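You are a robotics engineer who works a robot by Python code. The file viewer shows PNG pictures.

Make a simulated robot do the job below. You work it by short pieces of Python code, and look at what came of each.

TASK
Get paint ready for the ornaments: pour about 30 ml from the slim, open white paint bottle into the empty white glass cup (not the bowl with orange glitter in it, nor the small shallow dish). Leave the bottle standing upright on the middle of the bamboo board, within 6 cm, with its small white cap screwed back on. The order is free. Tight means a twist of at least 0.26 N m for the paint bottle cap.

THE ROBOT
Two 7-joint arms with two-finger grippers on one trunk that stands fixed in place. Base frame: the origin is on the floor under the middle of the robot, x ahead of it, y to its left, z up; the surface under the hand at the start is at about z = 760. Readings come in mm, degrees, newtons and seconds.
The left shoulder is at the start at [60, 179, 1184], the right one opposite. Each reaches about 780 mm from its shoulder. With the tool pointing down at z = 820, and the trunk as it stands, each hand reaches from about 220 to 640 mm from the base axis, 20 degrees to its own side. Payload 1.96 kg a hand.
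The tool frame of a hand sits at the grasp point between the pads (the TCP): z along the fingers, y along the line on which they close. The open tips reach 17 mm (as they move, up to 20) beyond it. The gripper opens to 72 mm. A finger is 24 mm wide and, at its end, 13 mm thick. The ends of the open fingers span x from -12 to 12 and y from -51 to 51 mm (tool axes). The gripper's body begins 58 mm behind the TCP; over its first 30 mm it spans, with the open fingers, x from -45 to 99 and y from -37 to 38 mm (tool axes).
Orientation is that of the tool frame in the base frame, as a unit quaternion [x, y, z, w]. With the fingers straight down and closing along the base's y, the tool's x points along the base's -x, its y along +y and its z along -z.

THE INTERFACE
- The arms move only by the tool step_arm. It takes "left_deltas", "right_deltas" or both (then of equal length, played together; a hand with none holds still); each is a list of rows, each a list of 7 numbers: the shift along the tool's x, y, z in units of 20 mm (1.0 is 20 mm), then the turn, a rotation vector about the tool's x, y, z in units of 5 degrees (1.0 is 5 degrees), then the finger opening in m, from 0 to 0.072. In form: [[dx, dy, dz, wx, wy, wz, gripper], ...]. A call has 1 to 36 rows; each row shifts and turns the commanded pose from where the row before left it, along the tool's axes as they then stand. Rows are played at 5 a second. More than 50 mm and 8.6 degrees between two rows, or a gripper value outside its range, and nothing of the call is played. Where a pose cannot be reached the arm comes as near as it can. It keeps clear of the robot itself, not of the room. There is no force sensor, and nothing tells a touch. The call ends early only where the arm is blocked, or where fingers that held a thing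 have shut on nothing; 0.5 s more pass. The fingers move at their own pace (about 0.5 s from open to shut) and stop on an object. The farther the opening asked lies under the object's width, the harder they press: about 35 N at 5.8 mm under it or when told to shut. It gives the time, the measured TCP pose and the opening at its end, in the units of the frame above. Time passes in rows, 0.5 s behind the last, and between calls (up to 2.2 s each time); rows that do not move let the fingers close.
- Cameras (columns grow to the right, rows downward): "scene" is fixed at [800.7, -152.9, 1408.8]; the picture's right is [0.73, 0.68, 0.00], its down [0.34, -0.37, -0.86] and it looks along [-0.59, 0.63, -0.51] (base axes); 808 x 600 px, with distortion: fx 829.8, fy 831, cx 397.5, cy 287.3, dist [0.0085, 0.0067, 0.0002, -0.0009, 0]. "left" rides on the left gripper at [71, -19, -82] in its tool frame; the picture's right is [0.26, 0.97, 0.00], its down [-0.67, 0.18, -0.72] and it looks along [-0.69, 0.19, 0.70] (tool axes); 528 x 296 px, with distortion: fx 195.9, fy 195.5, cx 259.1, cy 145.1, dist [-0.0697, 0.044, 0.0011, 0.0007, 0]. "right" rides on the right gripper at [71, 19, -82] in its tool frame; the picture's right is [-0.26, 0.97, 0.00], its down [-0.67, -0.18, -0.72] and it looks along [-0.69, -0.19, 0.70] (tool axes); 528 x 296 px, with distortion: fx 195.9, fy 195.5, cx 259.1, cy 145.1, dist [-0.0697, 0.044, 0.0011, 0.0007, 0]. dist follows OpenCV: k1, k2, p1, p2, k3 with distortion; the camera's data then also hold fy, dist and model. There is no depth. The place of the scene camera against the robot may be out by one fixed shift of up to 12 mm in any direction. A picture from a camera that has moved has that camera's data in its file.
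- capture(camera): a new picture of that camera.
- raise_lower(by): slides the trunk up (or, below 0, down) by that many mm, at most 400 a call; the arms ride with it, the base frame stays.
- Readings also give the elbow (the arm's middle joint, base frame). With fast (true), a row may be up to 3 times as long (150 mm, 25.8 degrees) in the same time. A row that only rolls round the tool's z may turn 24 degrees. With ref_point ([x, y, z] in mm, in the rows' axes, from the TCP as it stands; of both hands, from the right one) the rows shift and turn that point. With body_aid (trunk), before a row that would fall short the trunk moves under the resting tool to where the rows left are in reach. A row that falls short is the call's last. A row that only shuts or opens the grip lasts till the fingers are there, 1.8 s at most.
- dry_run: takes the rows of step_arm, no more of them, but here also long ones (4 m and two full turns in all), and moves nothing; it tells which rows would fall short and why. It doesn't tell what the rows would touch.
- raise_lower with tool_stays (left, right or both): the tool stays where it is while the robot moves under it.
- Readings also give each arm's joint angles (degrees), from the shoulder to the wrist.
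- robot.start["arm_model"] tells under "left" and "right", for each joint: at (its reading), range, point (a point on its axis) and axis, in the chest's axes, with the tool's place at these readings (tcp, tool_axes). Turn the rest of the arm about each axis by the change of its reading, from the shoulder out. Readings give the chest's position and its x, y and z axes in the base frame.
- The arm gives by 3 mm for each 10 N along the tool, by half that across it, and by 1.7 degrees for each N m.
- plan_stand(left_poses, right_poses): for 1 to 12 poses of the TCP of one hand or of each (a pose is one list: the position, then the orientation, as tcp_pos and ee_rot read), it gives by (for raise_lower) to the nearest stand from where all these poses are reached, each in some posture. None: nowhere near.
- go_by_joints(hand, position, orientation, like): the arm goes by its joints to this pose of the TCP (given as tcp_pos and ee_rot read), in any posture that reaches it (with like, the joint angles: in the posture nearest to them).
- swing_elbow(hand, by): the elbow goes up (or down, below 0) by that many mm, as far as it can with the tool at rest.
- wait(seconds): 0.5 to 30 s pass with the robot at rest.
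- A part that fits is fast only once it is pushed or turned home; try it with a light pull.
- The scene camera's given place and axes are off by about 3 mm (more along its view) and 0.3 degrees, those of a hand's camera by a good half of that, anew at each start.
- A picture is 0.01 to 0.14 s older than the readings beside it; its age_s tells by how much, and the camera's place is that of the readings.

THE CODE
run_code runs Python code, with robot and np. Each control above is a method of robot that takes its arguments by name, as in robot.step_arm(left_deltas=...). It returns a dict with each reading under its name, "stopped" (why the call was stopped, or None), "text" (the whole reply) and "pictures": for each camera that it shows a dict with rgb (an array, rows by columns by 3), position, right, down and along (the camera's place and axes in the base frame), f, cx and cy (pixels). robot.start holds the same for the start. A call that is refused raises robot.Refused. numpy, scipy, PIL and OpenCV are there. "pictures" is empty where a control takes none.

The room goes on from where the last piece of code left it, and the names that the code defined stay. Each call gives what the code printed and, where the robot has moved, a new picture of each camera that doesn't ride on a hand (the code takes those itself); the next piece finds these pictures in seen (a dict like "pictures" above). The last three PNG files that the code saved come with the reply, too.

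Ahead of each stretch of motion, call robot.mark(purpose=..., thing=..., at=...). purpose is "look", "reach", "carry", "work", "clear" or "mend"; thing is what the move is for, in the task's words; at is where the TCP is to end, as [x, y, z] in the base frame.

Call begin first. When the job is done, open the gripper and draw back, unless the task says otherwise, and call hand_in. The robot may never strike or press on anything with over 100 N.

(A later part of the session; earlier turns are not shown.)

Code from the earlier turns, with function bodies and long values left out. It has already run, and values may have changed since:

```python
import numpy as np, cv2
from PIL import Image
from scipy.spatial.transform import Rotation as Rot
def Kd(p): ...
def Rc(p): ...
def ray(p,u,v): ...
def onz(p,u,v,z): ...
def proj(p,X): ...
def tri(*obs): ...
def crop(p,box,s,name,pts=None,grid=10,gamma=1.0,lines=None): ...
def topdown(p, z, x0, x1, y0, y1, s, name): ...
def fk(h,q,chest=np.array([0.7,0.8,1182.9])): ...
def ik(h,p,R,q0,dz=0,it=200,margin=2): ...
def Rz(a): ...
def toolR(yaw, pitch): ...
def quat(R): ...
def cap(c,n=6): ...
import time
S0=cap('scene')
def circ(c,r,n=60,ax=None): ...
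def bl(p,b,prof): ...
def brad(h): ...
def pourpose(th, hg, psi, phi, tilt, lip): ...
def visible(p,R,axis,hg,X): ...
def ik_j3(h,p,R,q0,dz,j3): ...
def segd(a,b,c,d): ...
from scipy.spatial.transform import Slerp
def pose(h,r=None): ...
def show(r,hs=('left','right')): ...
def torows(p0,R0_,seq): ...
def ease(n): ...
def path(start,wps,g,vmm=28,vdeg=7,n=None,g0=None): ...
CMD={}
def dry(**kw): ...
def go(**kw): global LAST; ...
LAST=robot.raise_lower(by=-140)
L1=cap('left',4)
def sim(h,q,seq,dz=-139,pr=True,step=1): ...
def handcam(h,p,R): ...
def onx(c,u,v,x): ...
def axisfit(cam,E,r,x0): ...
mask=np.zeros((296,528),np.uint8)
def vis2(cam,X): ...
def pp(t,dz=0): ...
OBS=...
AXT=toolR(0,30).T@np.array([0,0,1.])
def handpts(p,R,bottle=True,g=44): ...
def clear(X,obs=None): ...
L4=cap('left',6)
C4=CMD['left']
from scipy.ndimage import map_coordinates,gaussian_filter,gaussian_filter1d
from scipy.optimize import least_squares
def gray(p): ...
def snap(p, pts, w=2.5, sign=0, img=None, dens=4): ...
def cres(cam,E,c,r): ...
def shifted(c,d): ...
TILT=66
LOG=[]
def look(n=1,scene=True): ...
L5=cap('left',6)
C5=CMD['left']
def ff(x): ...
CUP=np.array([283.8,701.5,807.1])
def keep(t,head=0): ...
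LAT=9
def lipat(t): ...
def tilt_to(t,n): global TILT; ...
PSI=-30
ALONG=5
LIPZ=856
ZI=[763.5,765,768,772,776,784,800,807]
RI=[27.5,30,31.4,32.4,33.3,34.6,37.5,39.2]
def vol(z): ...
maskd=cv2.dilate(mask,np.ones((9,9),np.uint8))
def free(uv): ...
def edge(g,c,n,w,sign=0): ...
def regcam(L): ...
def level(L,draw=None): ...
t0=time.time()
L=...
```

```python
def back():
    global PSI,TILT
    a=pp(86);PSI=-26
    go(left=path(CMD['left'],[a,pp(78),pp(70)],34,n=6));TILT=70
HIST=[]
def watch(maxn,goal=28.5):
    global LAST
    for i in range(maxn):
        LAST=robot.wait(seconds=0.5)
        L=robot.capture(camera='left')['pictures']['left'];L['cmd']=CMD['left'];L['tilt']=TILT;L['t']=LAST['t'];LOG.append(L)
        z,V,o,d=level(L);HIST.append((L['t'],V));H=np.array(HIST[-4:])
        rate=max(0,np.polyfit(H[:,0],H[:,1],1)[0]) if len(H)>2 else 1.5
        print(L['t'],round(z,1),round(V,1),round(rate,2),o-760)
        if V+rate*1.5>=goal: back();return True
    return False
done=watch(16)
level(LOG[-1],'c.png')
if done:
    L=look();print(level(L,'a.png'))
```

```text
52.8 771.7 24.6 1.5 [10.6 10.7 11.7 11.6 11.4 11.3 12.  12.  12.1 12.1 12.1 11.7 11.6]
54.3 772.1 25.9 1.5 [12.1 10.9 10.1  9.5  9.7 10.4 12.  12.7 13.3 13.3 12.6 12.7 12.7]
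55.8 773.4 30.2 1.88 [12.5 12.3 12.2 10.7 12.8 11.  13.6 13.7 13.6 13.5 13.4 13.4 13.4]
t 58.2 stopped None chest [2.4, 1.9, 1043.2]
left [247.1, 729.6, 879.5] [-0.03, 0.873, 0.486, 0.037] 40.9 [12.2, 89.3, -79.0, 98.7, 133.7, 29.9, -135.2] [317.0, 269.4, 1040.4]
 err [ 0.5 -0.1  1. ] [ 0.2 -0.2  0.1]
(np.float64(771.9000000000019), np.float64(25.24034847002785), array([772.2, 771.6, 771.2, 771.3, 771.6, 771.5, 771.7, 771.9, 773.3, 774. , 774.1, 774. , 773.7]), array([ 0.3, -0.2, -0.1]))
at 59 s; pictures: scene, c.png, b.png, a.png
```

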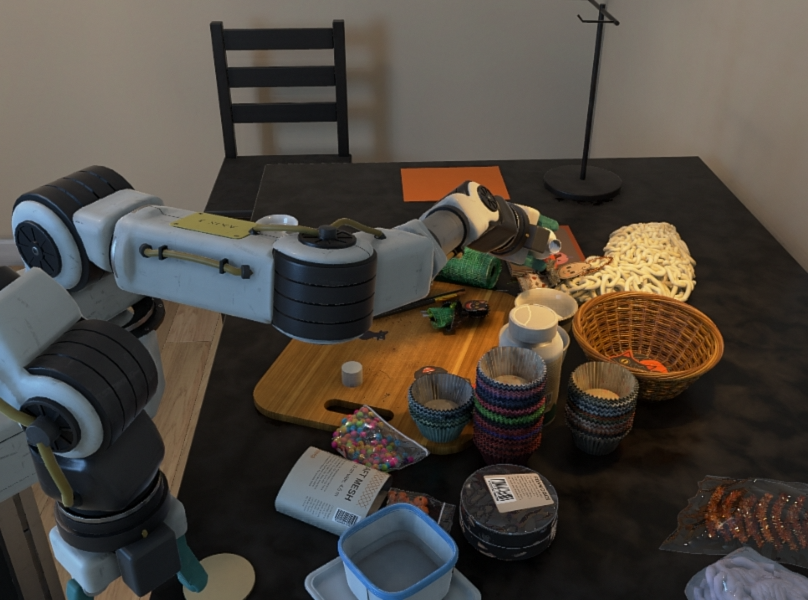

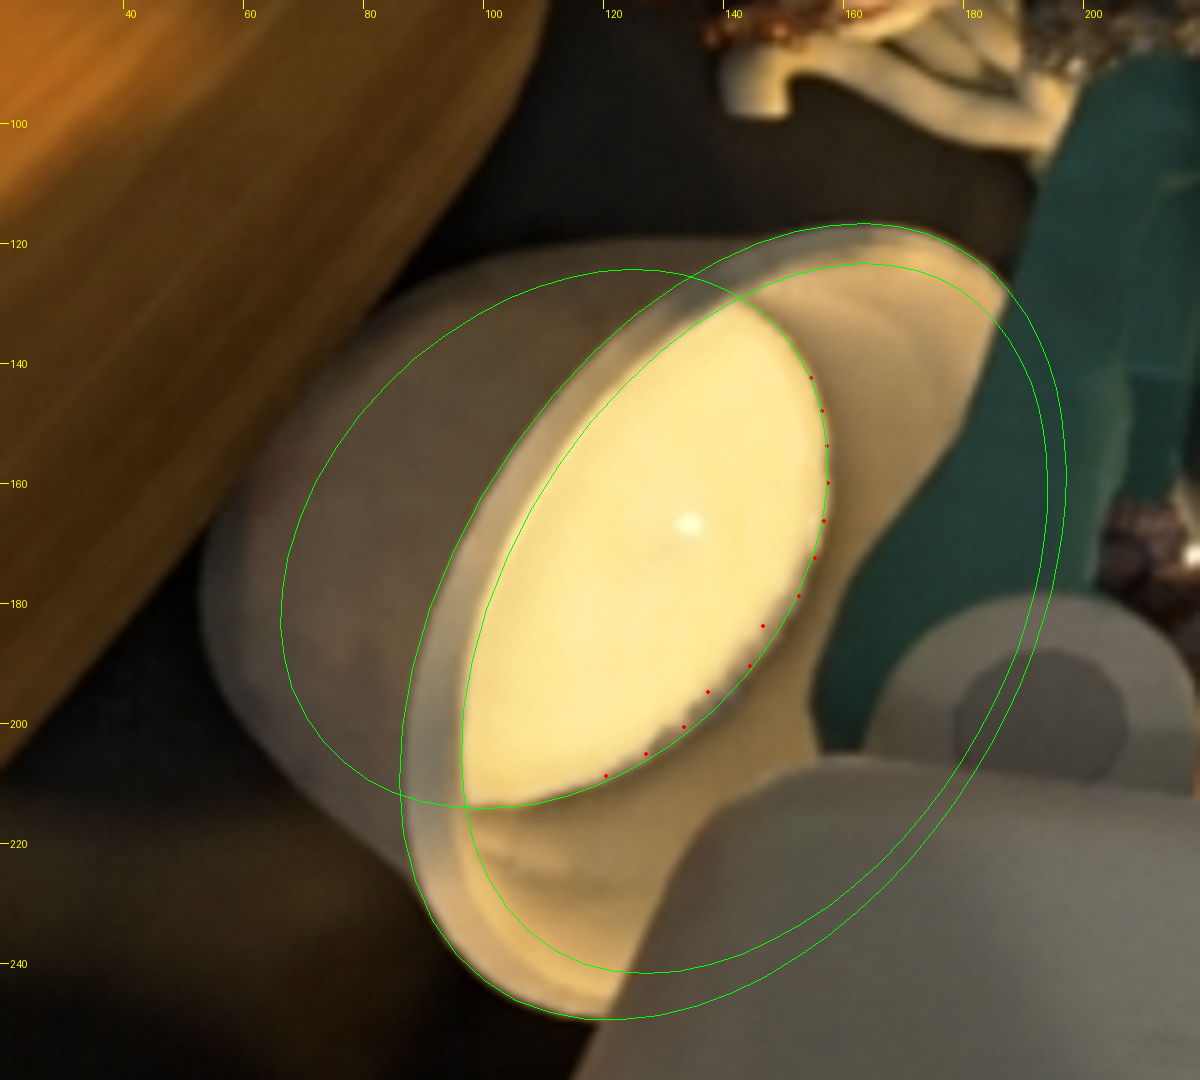

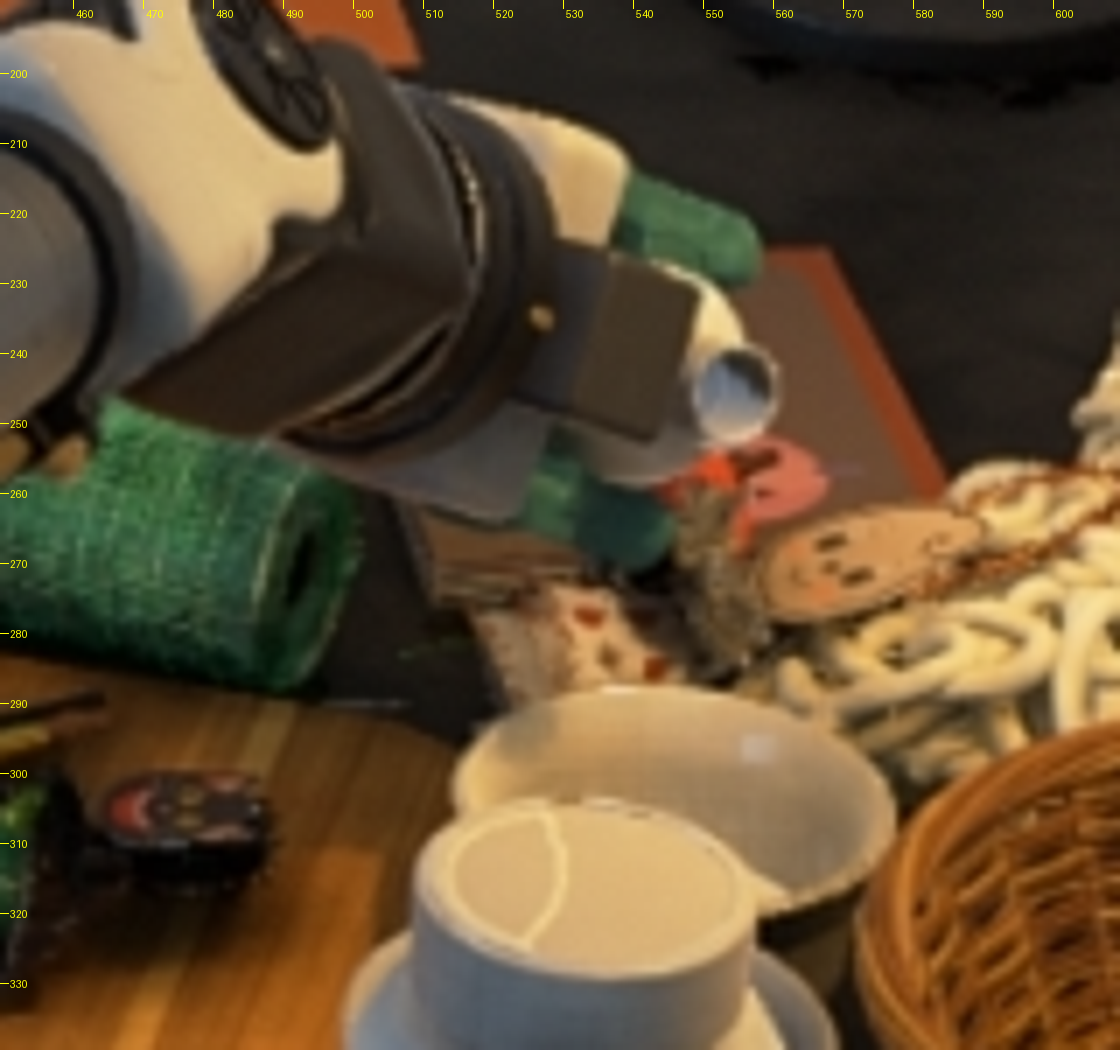

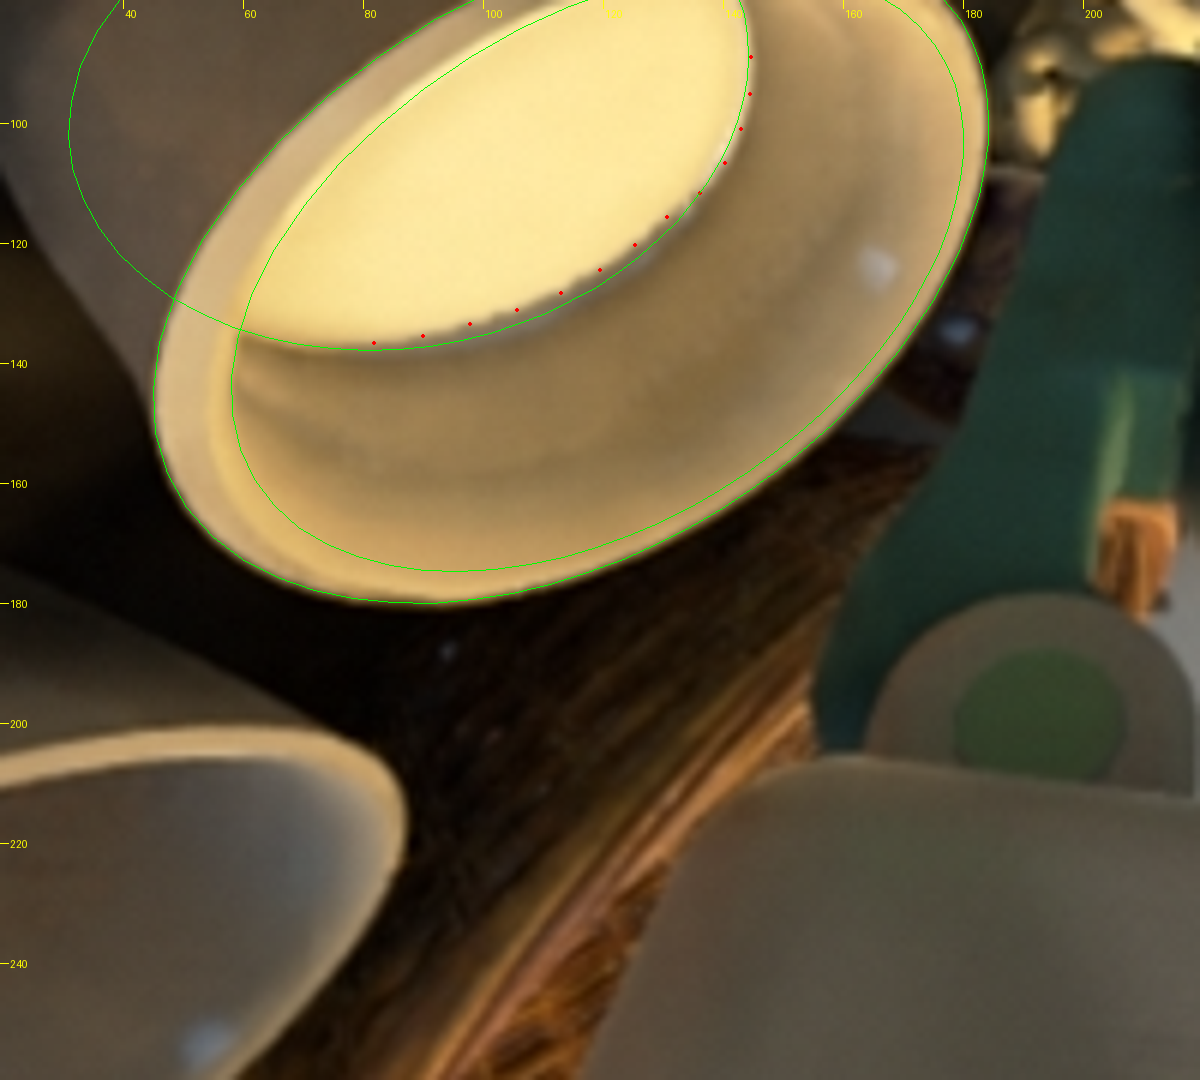

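```python
L6=cap('left',6);L6['cmd']=CMD['left'];S6=cap('scene',4)
print(level(L6));cam=L6['cam']
crop(L6,(20,50,200,210),7,'a.png',grid=20)
def unroll(L,cam,name):
    v=CUP[:2]-cam['position'][:2];a0=np.arctan2(v[1],v[0])
    zs=np.arange(763.5,790,.1);zs=np.r_[np.full(60,763.5),zs];rs=np.interp(zs,ZI,RI);rs[:60]-=np.arange(60,0,-1)*.15
    A=np.radians(np.arange(-100,130,.2));X=np.stack([CUP[0]+np.outer(rs,np.cos(A)),CUP[1]+np.outer(rs,np.sin(A)),np.outer(zs,A*0+1)],-1)
    uv=proj(cam,X.reshape(-1,3)).reshape(*X.shape[:2],2).astype(np.float32)
    im=cv2.remap(L['rgb'],uv[...,0],uv[...,1],cv2.INTER_CUBIC)
    for z in (763.5,770,775,780): im[60+int((z-763.5)*10),::10]=(255,0,0)
    return im[::-1]
L4['cmd']=C4;L5['cmd']=C5
ims=[unroll(L4,regcam(L4)[0],''),unroll(L5,regcam(L5)[0],''),unroll(L6,cam,'')]
Image.fromarray(np.vstack(ims)).save('b.png')
def tdv(L,cam,z):
    g=np.arange(-45,45,.15);X,Y=np.meshgrid(g,g);uv=proj(cam,np.c_[CUP[0]+X.ravel(),CUP[1]-Y.ravel(),np.full(X.size,z)]).reshape(*X.shape,2).astype(np.float32)
    im=cv2.remap(L['rgb'],uv[...,0],uv[...,1],cv2.INTER_CUBIC)
    for r in(25,30,35):cv2.circle(im,(300,300),int(r/.15),(0,255,0))
    return im
Image.fromarray(np.vstack([np.hstack([tdv(L4,regcam(L4)[0],763.5),tdv(L5,regcam(L5)[0],763.5)]),np.hstack([tdv(L6,cam,773.5),tdv(LOG[-2],LOG[-2]['cam'],773.5)])])).save('c.png')
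```

```text
(np.float64(771.9000000000019), np.float64(25.24034847002785), array([772.1, 771.6, 771.2, 771.4, 771.5, 771.6, 771.6, 771.9, 773.3, 773.9, 774.2, 774. , 773.9]), array([ 0.3, -0.3, -0.2]))
Traceback (most recent call last):
  File "code36", line 14, in <module>
    ims=[unroll(L4,regcam(L4)[0],''),unroll(L5,regcam(L5)[0],''),unroll(L6,cam,'')]
                   ~~~~~~^^^^
  File "code34", line 20, in regcam
    s=least_squares(lambda x:np.r_[cres(shifted(cam,x),EE[0],CUP,43.5),cres(shifted(cam,x),EE[1],CUP,39.2),x*.3],d,loss='soft_l1',f_scale=.4,diff_step=None);d=s.x
  File "code34", line 20, in <lambda>
    s=least_squares(lambda x:np.r_[cres(shifted(cam,x),EE[0],CUP,43.5),cres(shifted(cam,x),EE[1],CUP,39.2),x*.3],d,loss='soft_l1',f_scale=.4,diff_step=None);d=s.x
                                                                       ~~~~^^^^^^^^^^^^^^^^^^^^^^^^^^^^^^^
  File "code23", line 16, in cres
    q=proj(cam,circ(c,r,721));d=np.linalg.norm(E[:,None]-q[None],axis=2);i=np.clip(d.argmin(1),1,719)
                                               ~~~~~~~~~^~~~~~~~
ValueError: operands could not be broadcast together with shapes (0,1) (1,721,2)
at 59 s; pictures: a.png
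```

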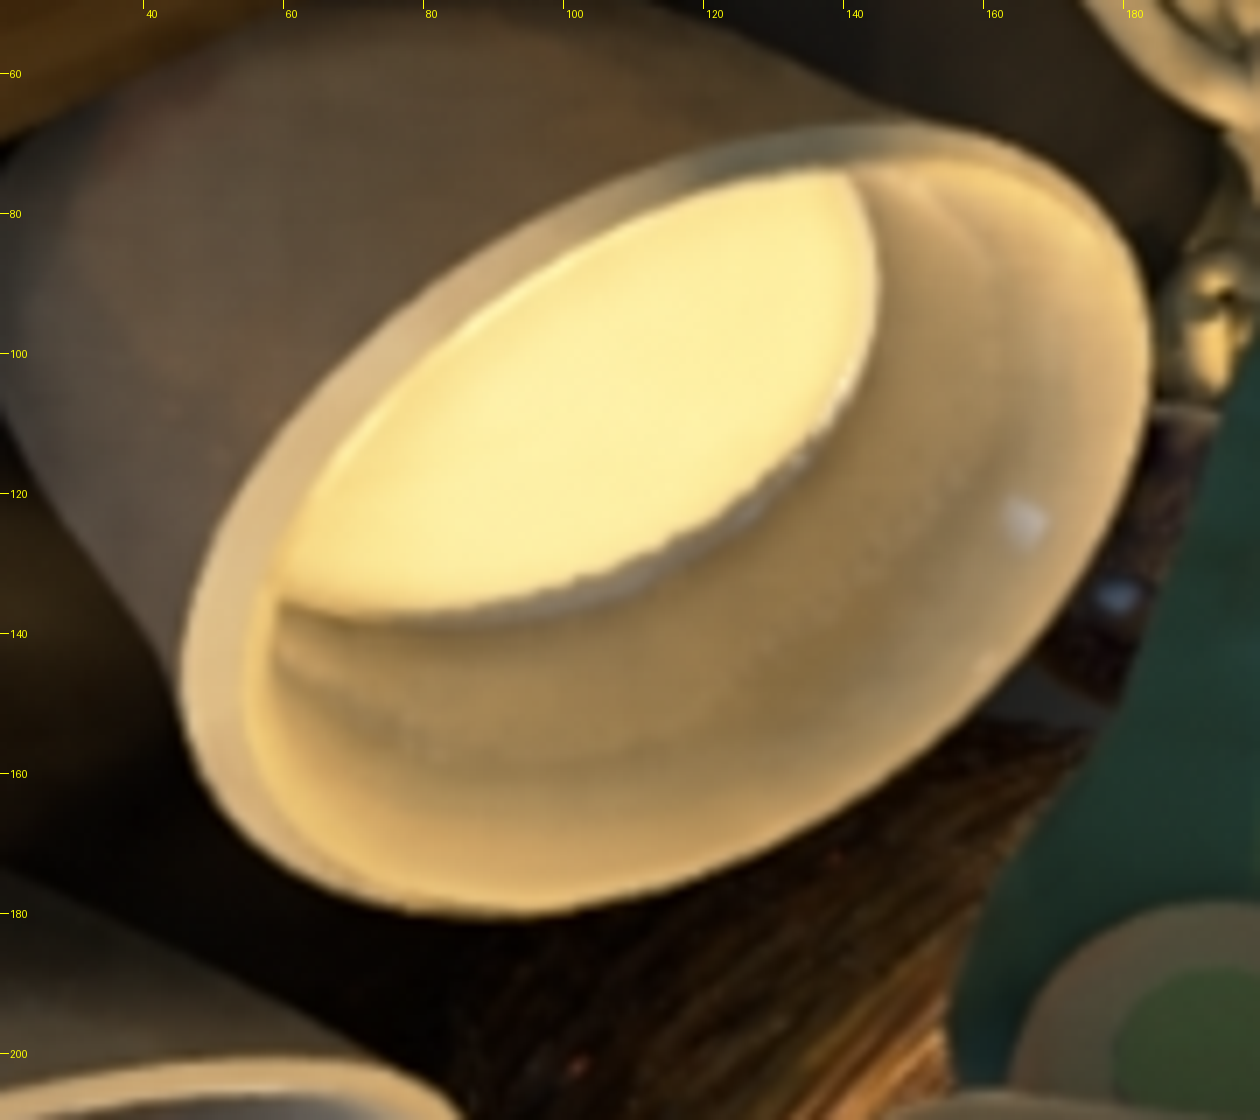

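```python
c4=shifted(handcam('left',*C4),np.array([0,.1,.8]));c5=regcam(L5)[0]
def tdv(L,cam,z):
    g=np.arange(-45,45,.15);X,Y=np.meshgrid(g,g);uv=proj(cam,np.c_[CUP[0]+X.ravel(),CUP[1]-Y.ravel(),np.full(X.size,z)]).reshape(*X.shape,2).astype(np.float32)
    im=cv2.remap(L['rgb'],uv[...,0],uv[...,1],cv2.INTER_CUBIC)
    for r in(25,30,35):
        for a in np.radians(np.arange(0,360,3)): im[int(300-r/.15*np.sin(a)),int(300+r/.15*np.cos(a))]=(0,0,255)
    return im
Image.fromarray(np.vstack([unroll(L4,c4,''),unroll(L5,c5,''),unroll(L6,cam,'')])).save('b.png')
Image.fromarray(np.vstack([np.hstack([tdv(L4,c4,763.5),tdv(L5,c5,763.5)]),np.hstack([tdv(L6,cam,773.5),tdv(LOG[-2],LOG[-2]['cam'],773.5)])])).save('c.png')
Sc=shifted(S0,np.array([-3.3,-2.5,1.2]))
crop(S6,(505,280,590,330),14,'a.png',lines=[proj(Sc,circ(CUP,43.5)),proj(Sc,circ([*CUP[:2],774],32.8))])
```

```text
at 59 s; pictures: b.png, c.png, a.png
```

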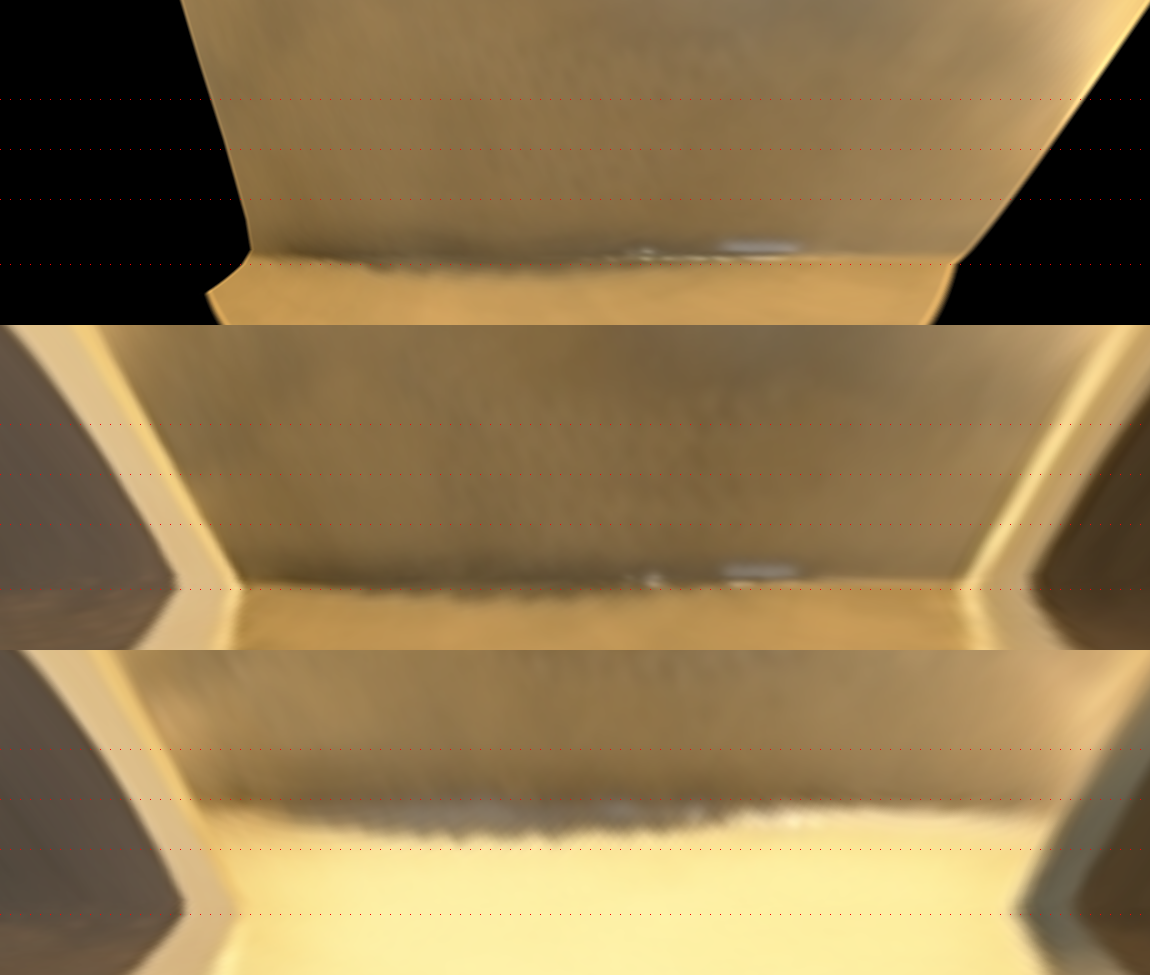

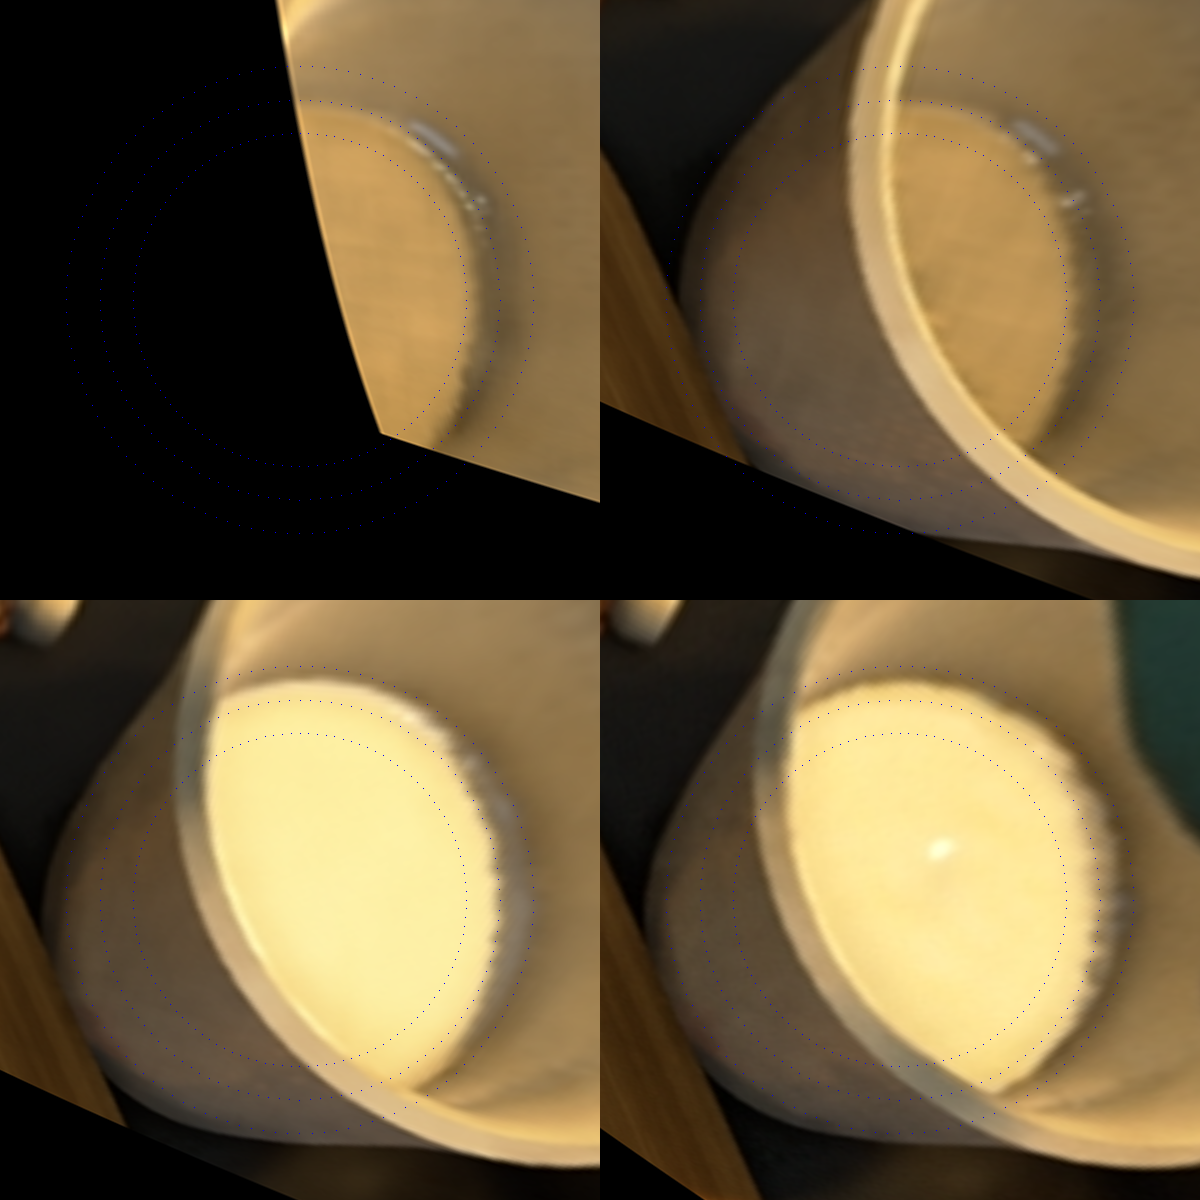

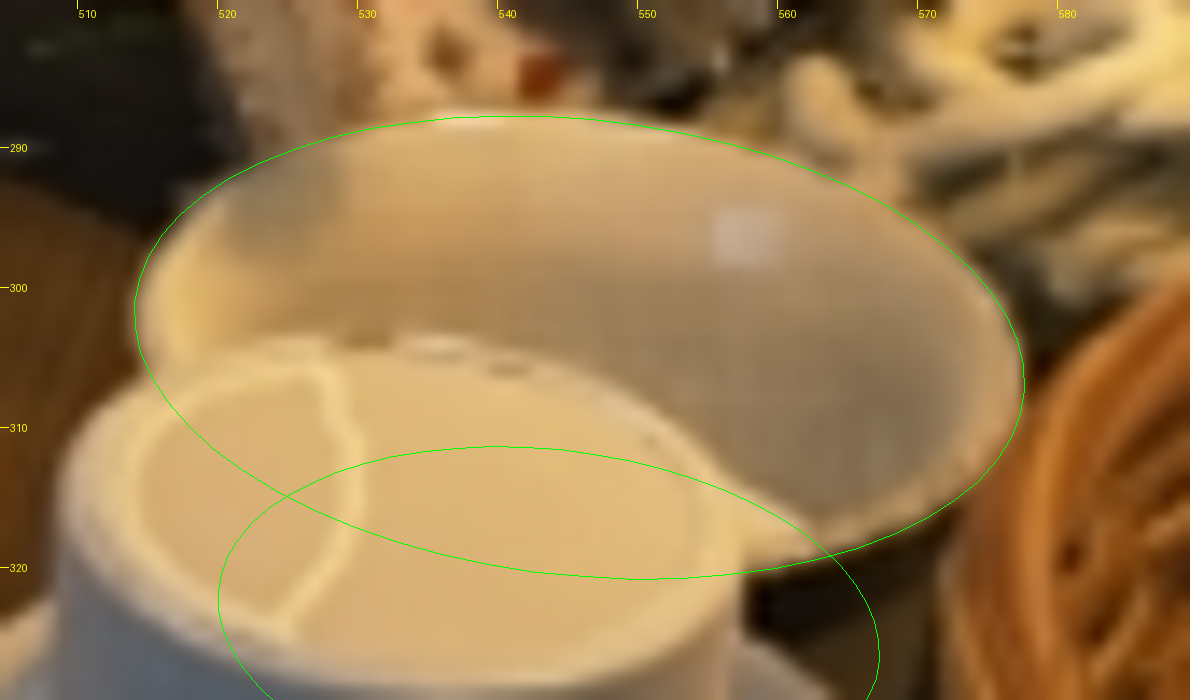

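```python
print(tri((S0,428,369),(L1,367,16)),tri((Sc,428,369),(shifted(L1,np.array([-.7,-.4,-1.4])),367,16)))
PL=np.array([198,514,868.]);Rp=toolR(50,30)
CAP=np.array([183,427,772.])
OBS['cap']=(183,427,14,794)
sl=Slerp([0,1],Rot.from_matrix([pp(45)[1],Rp]))
s4=path(CMD['left'],[pp(57,6),pp(45,14),([232,680,935],sl(.45).as_matrix()),([210,590,940],sl(.9).as_matrix()),(PL+[1,8,45],Rp),(PL+[0,0,8],Rp)],34,vmm=24)
Q,_=sim('left',LAST['left_joint angles'],s4,pr=False)
for q,(p,R,g) in zip(Q,s4):print(q.round(),p.round(),round(np.degrees(np.arccos(min(1,(R@AXT)[2])))),clear(handpts(p,R)))
O2=dict(OBS);O2['bottle']=(*PL[:2],22,890);O2['neck']=(*PL[:2],10,919);del O2['cap']
s5=path((PL,Rp),[(PL-48*Rp[:,2],Rp),([168,438,880],toolR(58,60)),([183,427,840],toolR(80,90))],60)
Q2,_=sim('left',Q[-1],s5,pr=False)
for q,(p,R,g) in zip(Q2,s5):print(q.round(),p.round(),clear(handpts(p,R,False,60),O2),fk('left',q,np.array([1,1,1044.]))[2][3].round())
```

```text
(array([234.6, 517. , 769. ]), [np.float64(0.011581047145035734), np.float64(0.011581047144772596)]) (array([233.2, 513.4, 772.2]), [np.float64(0.825999368573271), np.float64(0.8259993685735211)])
[  13.   89.  -79.   98.  133.   30. -135.] [247. 730. 881.] 69 [('roll', 17), ('orange', 20), ('skirt', 27)]
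[  14.   86.  -78.   98.  132.   32. -134.] [247. 729. 887.] 66 [('roll', 20), ('orange', 20), ('skirt', 27)]
[  15.   82.  -78.   99.  130.   36. -132.] [249. 729. 898.] 60 [('orange', 21), ('roll', 26), ('skirt', 29)]
[  17.   78.  -78.   99.  127.   40. -129.] [251. 728. 911.] 53 [('orange', 20), ('skirt', 35), ('roll', 37)]
[  18.   74.  -77.   98.  125.   43. -125.] [254. 726. 925.] 47 [('orange', 22), ('skirt', 43), ('roll', 50)]
[  19.   71.  -76.  100.  125.   46. -123.] [252. 721. 930.] 40 [('orange', 26), ('skirt', 42), ('cup', 53)]
[  19.   68.  -75.  105.  127.   50. -123.] [245. 707. 932.] 34 [('orange', 39), ('skirt', 41), ('cup', 48)]
[  18.   65.  -75.  110.  129.   53. -123.] [235. 688. 934.] 28 [('skirt', 44), ('cup', 46), ('witch', 48)]
[  18.   59.  -73.  115.  130.   54. -124.] [229. 670. 936.] 22 [('witch', 35), ('cup', 47), ('skirt', 53)]
[  18.   52.  -70.  120.  130.   54. -127.] [223. 649. 938.] 17 [('witch', 31), ('cup', 53), ('spool', 68)]
[  18.   45.  -68.  126.  130.   54. -130.] [217. 626. 939.] 12 [('witch', 31), ('cup', 63), ('spool', 69)]
[  18.   38.  -66.  132.  131.   54. -133.] [212. 602. 940.] 7 [('witch', 33), ('spool', 74), ('bowl', 75)]
[  18.   33.  -65.  137.  132.   54. -137.] [208. 580. 939.] 4 [('witch', 34), ('bowl', 79), ('spool', 83)]
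[  18.   28.  -64.  143.  134.   54. -142.] [204. 555. 933.] 3 [('witch', 29), ('bowl', 86), ('spool', 92)]
[  24.   24.  -57.  146.  137.   54. -148.] [201. 533. 923.] 1 [('witch', 26), ('cap', 80), ('stack3', 91)]
[  39.   22.  -42.  146.  137.   54. -153.] [199. 521. 911.] 0 [('witch', 31), ('cap', 64), ('stack3', 83)]
[  58.   23.  -24.  146.  140.   54. -162.] [198. 516. 893.] 0 [('witch', 35), ('cap', 54), ('stack3', 81)]
[  71.   25.  -10.  146.  143.   54. -169.] [198. 514. 880.] 0 [('witch', 37), ('cap', 52), ('stack3', 75)]
[  76.   26.   -6.  146.  144.   54. -171.] [198. 514. 876.] 0 [('witch', 37), ('cap', 51), ('stack3', 73)]
[  77.   26.   -5.  146.  143.   54. -172.] [195. 511. 871.] [('bottle', 8), ('neck', 20), ('witch', 47)] [  91.  326. 1271.]
[  85.   26.   -2.  146.  136.   54. -172.] [185. 501. 880.] [('bottle', 7), ('neck', 19), ('witch', 62)] [  72.  326. 1273.]
[ 110.   24.   18.  146.  126.   47. -172.] [173. 486. 891.] [('bottle', 10), ('neck', 22), ('witch', 82)] [  21.  313. 1278.]
[ 128.   24.   38.  146.  125.   33. -172.] [170. 473. 892.] [('bottle', 15), ('neck', 27), ('stack3', 84)] [  -8.  297. 1280.]
[ 128.   20.   45.  146.  135.   20. -172.] [169. 461. 890.] [('bottle', 21), ('neck', 33), ('stack3', 83)] [   6.  285. 1289.]
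[ 127.   12.   47.  146.  104.   13. -131.] [169. 451. 887.] [('bottle', 28), ('neck', 40), ('stack3', 83)] [  33.  255. 1304.]
[112.   7.  36. 146.  74.   9. -94.] [168. 443. 884.] [('bottle', 35), ('neck', 47), ('stack3', 81)] [  56.  242. 1309.]
[ 58.   5. -14. 146.  51.  11. -63.] [168. 438. 880.] [('bottle', 41), ('neck', 53), ('stack3', 78)] [  82.  230. 1311.]
[ 12.   9. -59. 146.  50.  15. -53.] [169. 435. 875.] [('bottle', 46), ('neck', 58), ('stack3', 74)] [ 112.  219. 1309.]
[ -3.  17. -72. 146.  57.  21. -52.] [170. 432. 869.] [('bottle', 50), ('neck', 56), ('stack3', 68)] [ 150.  206. 1300.]
[ -7.  23. -74. 146.  60.  25. -48.] [173. 430. 862.] [('neck', 49), ('bottle', 53), ('stack3', 62)] [ 175.  198. 1290.]
[ -5.  29. -72. 144.  59.  31. -41.] [177. 428. 854.] [('bottle', 41), ('neck', 42), ('stack3', 56)] [ 201.  199. 1277.]
[ -2.  34. -69. 141.  58.  37. -35.] [180. 427. 846.] [('bottle', 31), ('neck', 37), ('stack3', 52)] [ 222.  204. 1262.]
[ -1.  37. -67. 138.  58.  41. -32.] [182. 427. 842.] [('bottle', 25), ('neck', 34), ('stack3', 49)] [ 233.  208. 1253.]
[ -0.  38. -67. 138.  58.  42. -31.] [183. 427. 840.] [('bottle', 23), ('neck', 33), ('stack3', 49)] [ 236.  210. 1250.]
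at 59 s; pictures: none, as the robot has not moved
```

```python
for yaw in (90,105):
    Rp=toolR(yaw,30);PL=np.array([198,516,868.])
    sl=Slerp([0,1],Rot.from_matrix([pp(45)[1],Rp]))
    s4=path(CMD['left'],[pp(57,6),pp(45,14),([240,690,938],sl(.35).as_matrix()),([212,595,942],sl(.85).as_matrix()),(PL+[1,8,45],Rp),(PL+[0,0,8],Rp)],34,vmm=24)
    Q,w=sim('left',LAST['left_joint angles'],s4,pr=False);print(yaw,w)
    for q,(p,R,g) in zip(Q,s4):print(q.round(),p.round(),round(np.degrees(np.arccos(min(1,(R@AXT)[2])))),clear(handpts(p,R)),fk('left',q,np.array([1,1,1044.]))[2][3].round())
    s5=path((PL,Rp),[(PL-45*Rp[:,2],toolR(yaw,40)),([190,440,880],toolR(yaw,66)),([183,427,840],toolR(yaw,90))],60)
    Q2,w=sim('left',Q[-1],s5,pr=False);print(w)
    for q,(p,R,g) in zip(Q2,s5):print(q.round(),p.round(),clear(handpts(p,R,False,60),O2),fk('left',q,np.array([1,1,1044.]))[2][3].round())
    dry(left=s4)
print(LAST['right_elbow'],fk('right',LAST['right_joint angles'],np.array([1,1,1044.]))[2])
```

```text
. 935.] 37 [('orange', 38), ('skirt', 44), ('cup', 52)] [ 298.  277. 1130.]
[  12.   68.  -76.  109.  131.   38. -116.] [243. 698. 937.] 33 [('skirt', 46), ('cup', 50), ('orange', 53)] [ 300.  264. 1138.]
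[   9.   66.  -76.  113.  135.   36. -114.] [238. 685. 938.] 28 [('witch', 47), ('cup', 50), ('skirt', 51)] [ 302.  251. 1146.]
[   6.   65.  -76.  118.  138.   34. -111.] [233. 668. 940.] 24 [('witch', 38), ('cup', 52), ('skirt', 60)] [ 303.  236. 1153.]
[   2.   63.  -77.  122.  142.   32. -109.] [226. 649. 941.] 19 [('witch', 35), ('cup', 57), ('spool', 69)] [ 303.  218. 1161.]
[  -3.   61.  -77.  127.  146.   30. -107.] [220. 628. 942.] 14 [('witch', 34), ('cup', 66), ('spool', 69)] [ 301.  199. 1168.]
[  -8.   60.  -78.  132.  150.   27. -104.] [215. 607. 942.] 10 [('witch', 35), ('spool', 73), ('bowl', 78)] [ 299.  179. 1175.]
[ -13.   59.  -79.  136.  154.   25. -102.] [210. 585. 941.] 6 [('witch', 35), ('spool', 80), ('bowl', 80)] [ 296.  159. 1179.]
[ -19.   60.  -80.  141.  158.   25. -100.] [205. 560. 935.] 4 [('witch', 30), ('stack3', 86), ('bowl', 87)] [ 294.  135. 1176.]
[-24.  61. -79. 146. 163.  24. -98.] [201. 537. 924.] 2 [('witch', 25), ('stack3', 80), ('cap', 84)] [ 293.  113. 1168.]
[-26.  66. -76. 146. 164.  23. -90.] [199. 523. 911.] 0 [('witch', 29), ('cap', 66), ('stack3', 72)] [ 299.   99. 1148.]
[-27.  72. -73. 146. 164.  25. -82.] [198. 518. 894.] 0 [('witch', 33), ('cap', 57), ('stack3', 60)] [ 307.   91. 1117.]
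[-27.  78. -71. 146. 164.  27. -77.] [198. 516. 881.] 0 [('witch', 35), ('stack3', 53), ('cap', 54)] [ 311.   84. 1090.]
[-28.  80. -70. 146. 164.  28. -75.] [198. 516. 876.] 0 [('witch', 35), ('cap', 49), ('stack3', 51)] [ 312.   82. 1081.]
0.11141872247803242
[-28.  79. -69. 146. 163.  27. -75.] [198. 511. 871.] [('bottle', 8), ('neck', 20), ('stack3', 52)] [ 311.   81. 1084.]
[-28.  70. -72. 146. 157.  22. -77.] [198. 498. 880.] [('bottle', 9), ('neck', 21), ('stack3', 63)] [ 302.   86. 1128.]
[-29.  54. -75. 146. 149.  12. -82.] [198. 479. 890.] [('bottle', 10), ('neck', 22), ('stack3', 68)] [ 272.  100. 1195.]
[-27.  39. -75. 146. 144.   4. -89.] [197. 466. 890.] [('bottle', 17), ('neck', 29), ('stack3', 63)] [ 232.  129. 1249.]
[-23.  26. -74. 146. 143.  -3. -97.] [195. 455. 888.] [('bottle', 25), ('neck', 37), ('stack3', 59)] [ 189.  159. 1283.]
[ -17.   16.  -70.  146.  147.   -8. -107.] [192. 446. 884.] [('bottle', 32), ('neck', 44), ('stack3', 57)] [ 151.  184. 1301.]
[  -8.   10.  -63.  146.  156.  -12. -121.] [190. 440. 880.] [('bottle', 38), ('neck', 50), ('stack3', 56)] [ 126.  200. 1308.]
[  13.    7.  -44.  146.  164.  -15. -132.] [188. 435. 873.] [('bottle', 43), ('neck', 49), ('stack3', 54)] [ 110.  215. 1310.]
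[  63.    9.    3.  143.  164.  -20. -135.] [186. 431. 862.] [('neck', 42), ('bottle', 47), ('stack3', 52)] [  95.  244. 1306.]
[  81.   13.   20.  140.  164.  -24. -137.] [184. 428. 850.] [('bottle', 33), ('neck', 38), ('stack3', 50)] [  85.  270. 1300.]
[  86.   17.   24.  138.  164.  -26. -139.] [183. 427. 843.] [('bottle', 26), ('neck', 35), ('stack3', 50)] [  80.  285. 1294.]
[  88.   18.   25.  138.  164.  -27. -139.] [183. 427. 840.] [('bottle', 24), ('neck', 35), ('stack3', 50)] [  79.  291. 1292.]
left hand would fall short: row 17 (row 17: joint 4 at its end (1 is at the shoulder); short by 11.0 mm and 1.0 degrees; the last pose is in reach with the trunk moved by 50.0 mm; with body_aid the robot looks for a place from which the rows are in reach)
105 0.0008416308813525553
[  13.   89.  -79.   98.  133.   30. -135.] [247. 730. 881.] 69 [('roll', 17), ('orange', 20), ('skirt', 27)] [ 315.  272. 1044.]
[  14.   86.  -78.   98.  132.   32. -134.] [247. 729. 887.] 66 [('roll', 20), ('orange', 20), ('skirt', 27)] [ 314.  275. 1055.]
[  15.   82.  -78.   99.  130.   36. -132.] [249. 729. 898.] 60 [('orange', 21), ('roll', 26), ('skirt', 29)] [ 310.  281. 1073.]
[  17.   78.  -78.   99.  127.   40. -129.] [251. 728. 912.] 53 [('orange', 20), ('skirt', 36), ('roll', 37)] [ 304.  287. 1094.]
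[  18.   74.  -77.   99.  125.   43. -125.] [254. 726. 925.] 47 [('orange', 22), ('skirt', 43), ('roll', 50)] [ 297.  293. 1113.]
[  17.   72.  -76.  100.  125.   42. -122.] [254. 723. 930.] 43 [('orange', 27), ('skirt', 44), ('roll', 55)] [ 297.  288. 1120.]
[  15.   71.  -76.  103.  128.   39. -118.] [251. 716. 934.] 39 [('orange', 35), ('skirt', 45), ('cup', 54)] [ 300.  278. 1126.]
[  12.   70.  -76.  106.  130.   36. -115.] [246. 706. 936.] 36 [('skirt', 45), ('orange', 46), ('cup', 52)] [ 302.  266. 1131.]
[  10.   68.  -76.  110.  133.   32. -112.] [242. 695. 937.] 32 [('skirt', 48), ('cup', 51), ('witch', 54)] [ 305.  253. 1137.]
[   7.   67.  -75.  113.  136.   29. -109.] [238. 684. 939.] 28 [('witch', 45), ('cup', 50), ('skirt', 53)] [ 306.  241. 1142.]
[   4.   66.  -75.  116.  139.   25. -106.] [233. 670. 940.] 24 [('witch', 38), ('cup', 52), ('skirt', 60)] [ 307.  227. 1148.]
[   0.   64.  -75.  119.  142.   22. -103.] [228. 655. 940.] 21 [('witch', 35), ('cup', 56), ('spool', 69)] [ 307.  212. 1154.]
[  -4.   63.  -76.  123.  145.   18. -100.] [223. 638. 941.] 17 [('witch', 34), ('cup', 63), ('spool', 68)] [ 306.  196. 1160.]
[ -7.  62. -76. 126. 148.  14. -97.] [218. 621. 942.] 13 [('witch', 34), ('spool', 70), ('cup', 71)] [ 303.  180. 1166.]
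[-11.  60. -77. 129. 151.  10. -94.] [214. 603. 942.] 9 [('witch', 35), ('spool', 75), ('bowl', 78)] [ 300.  164. 1171.]
[-16.  60. -77. 132. 154.   7. -91.] [209. 583. 941.] 6 [('witch', 34), ('stack3', 78), ('bowl', 81)] [ 297.  146. 1174.]
[-21.  61. -78. 136. 158.   5. -89.] [205. 558. 934.] 4 [('witch', 29), ('stack3', 71), ('bowl', 88)] [ 294.  124. 1171.]
[-26.  62. -77. 140. 161.   4. -85.] [201. 535. 924.] 2 [('witch', 25), ('stack3', 63), ('cap', 82)] [ 292.  104. 1165.]
[-27.  64. -75. 141. 164.   3. -81.] [199. 523. 911.] 0 [('witch', 29), ('stack3', 52), ('cap', 66)] [ 293.   94. 1156.]
[-27.  67. -71. 141. 164.   4. -77.] [198. 518. 893.] 0 [('witch', 34), ('stack3', 38), ('cap', 56)] [ 300.   91. 1139.]
[-27.  70. -69. 141. 164.   5. -73.] [198. 516. 880.] 0 [('stack3', 29), ('witch', 35), ('cap', 54)] [ 304.   90. 1125.]
[-27.  71. -68. 140. 164.   5. -72.] [198. 516. 876.] 0 [('stack3', 27), ('witch', 35), ('cap', 49)] [ 306.   90. 1120.]
0.0010290458807391436
[-27.  70. -67. 140. 164.   5. -72.] [200. 512. 871.] [('bottle', 7), ('neck', 19), ('stack3', 26)] [ 304.   89. 1124.]
[-29.  63. -69. 142. 161.   2. -74.] [204. 499. 880.] [('bottle', 7), ('neck', 19), ('stack3', 38)] [ 290.   88. 1157.]
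[-31.  52. -72. 144. 157.  -2. -78.] [208. 481. 890.] [('bottle', 10), ('neck', 22), ('stack3', 59)] [ 264.   92. 1202.]
[-31.  41. -74. 145. 154.  -6. -82.] [206. 467. 890.] [('bottle', 14), ('neck', 26), ('stack3', 63)] [ 236.  112. 1241.]
[-29.  31. -74. 146. 151.  -9. -86.] [201. 455. 888.] [('bottle', 18), ('neck', 30), ('stack3', 59)] [ 204.  137. 1272.]
[-24.  21. -73. 146. 150. -13. -91.] [194. 446. 884.] [('bottle', 23), ('neck', 35), ('stack3', 58)] [ 169.  166. 1293.]
[-12.  13. -65. 146. 152. -16. -99.] [190. 440. 880.] [('bottle', 29), ('neck', 41), ('stack3', 57)] [ 139.  193. 1305.]
[   6.   10.  -50.  144.  164.  -19. -114.] [187. 435. 873.] [('bottle', 35), ('neck', 44), ('stack3', 54)] [ 126.  211. 1307.]
[  51.   10.   -8.  142.  164.  -22. -119.] [185. 430. 862.] [('neck', 34), ('bottle', 40), ('stack3', 51)] [ 105.  242. 1305.]
[  78.   14.   17.  140.  163.  -25. -121.] [184. 428. 850.] [('bottle', 27), ('neck', 29), ('stack3', 49)] [  89.  269. 1299.]
[  86.   17.   23.  138.  163.  -26. -124.] [183. 427. 843.] [('bottle', 18), ('neck', 26), ('stack3', 49)] [  81.  285. 1294.]
[  88.   18.   25.  138.  164.  -27. -124.] [183. 427. 840.] [('bottle', 15), ('neck', 25), ('stack3', 49)] [  79.  291. 1292.]
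every row is in reach
[166.9, -110.8, 1289.0] [[  59.8 -178.6  944.3]
 [  59.7 -178.7 1044.3]
 [  82.5 -164.1 1120.6]
 [ 164.3 -114.7 1287.1]
 [ 252.6  -68.2 1251.4]
 [ 400.3    7.5 1118.2]
 [ 400.5    7.5 1048.2]]
at 59 s; pictures: scene
```

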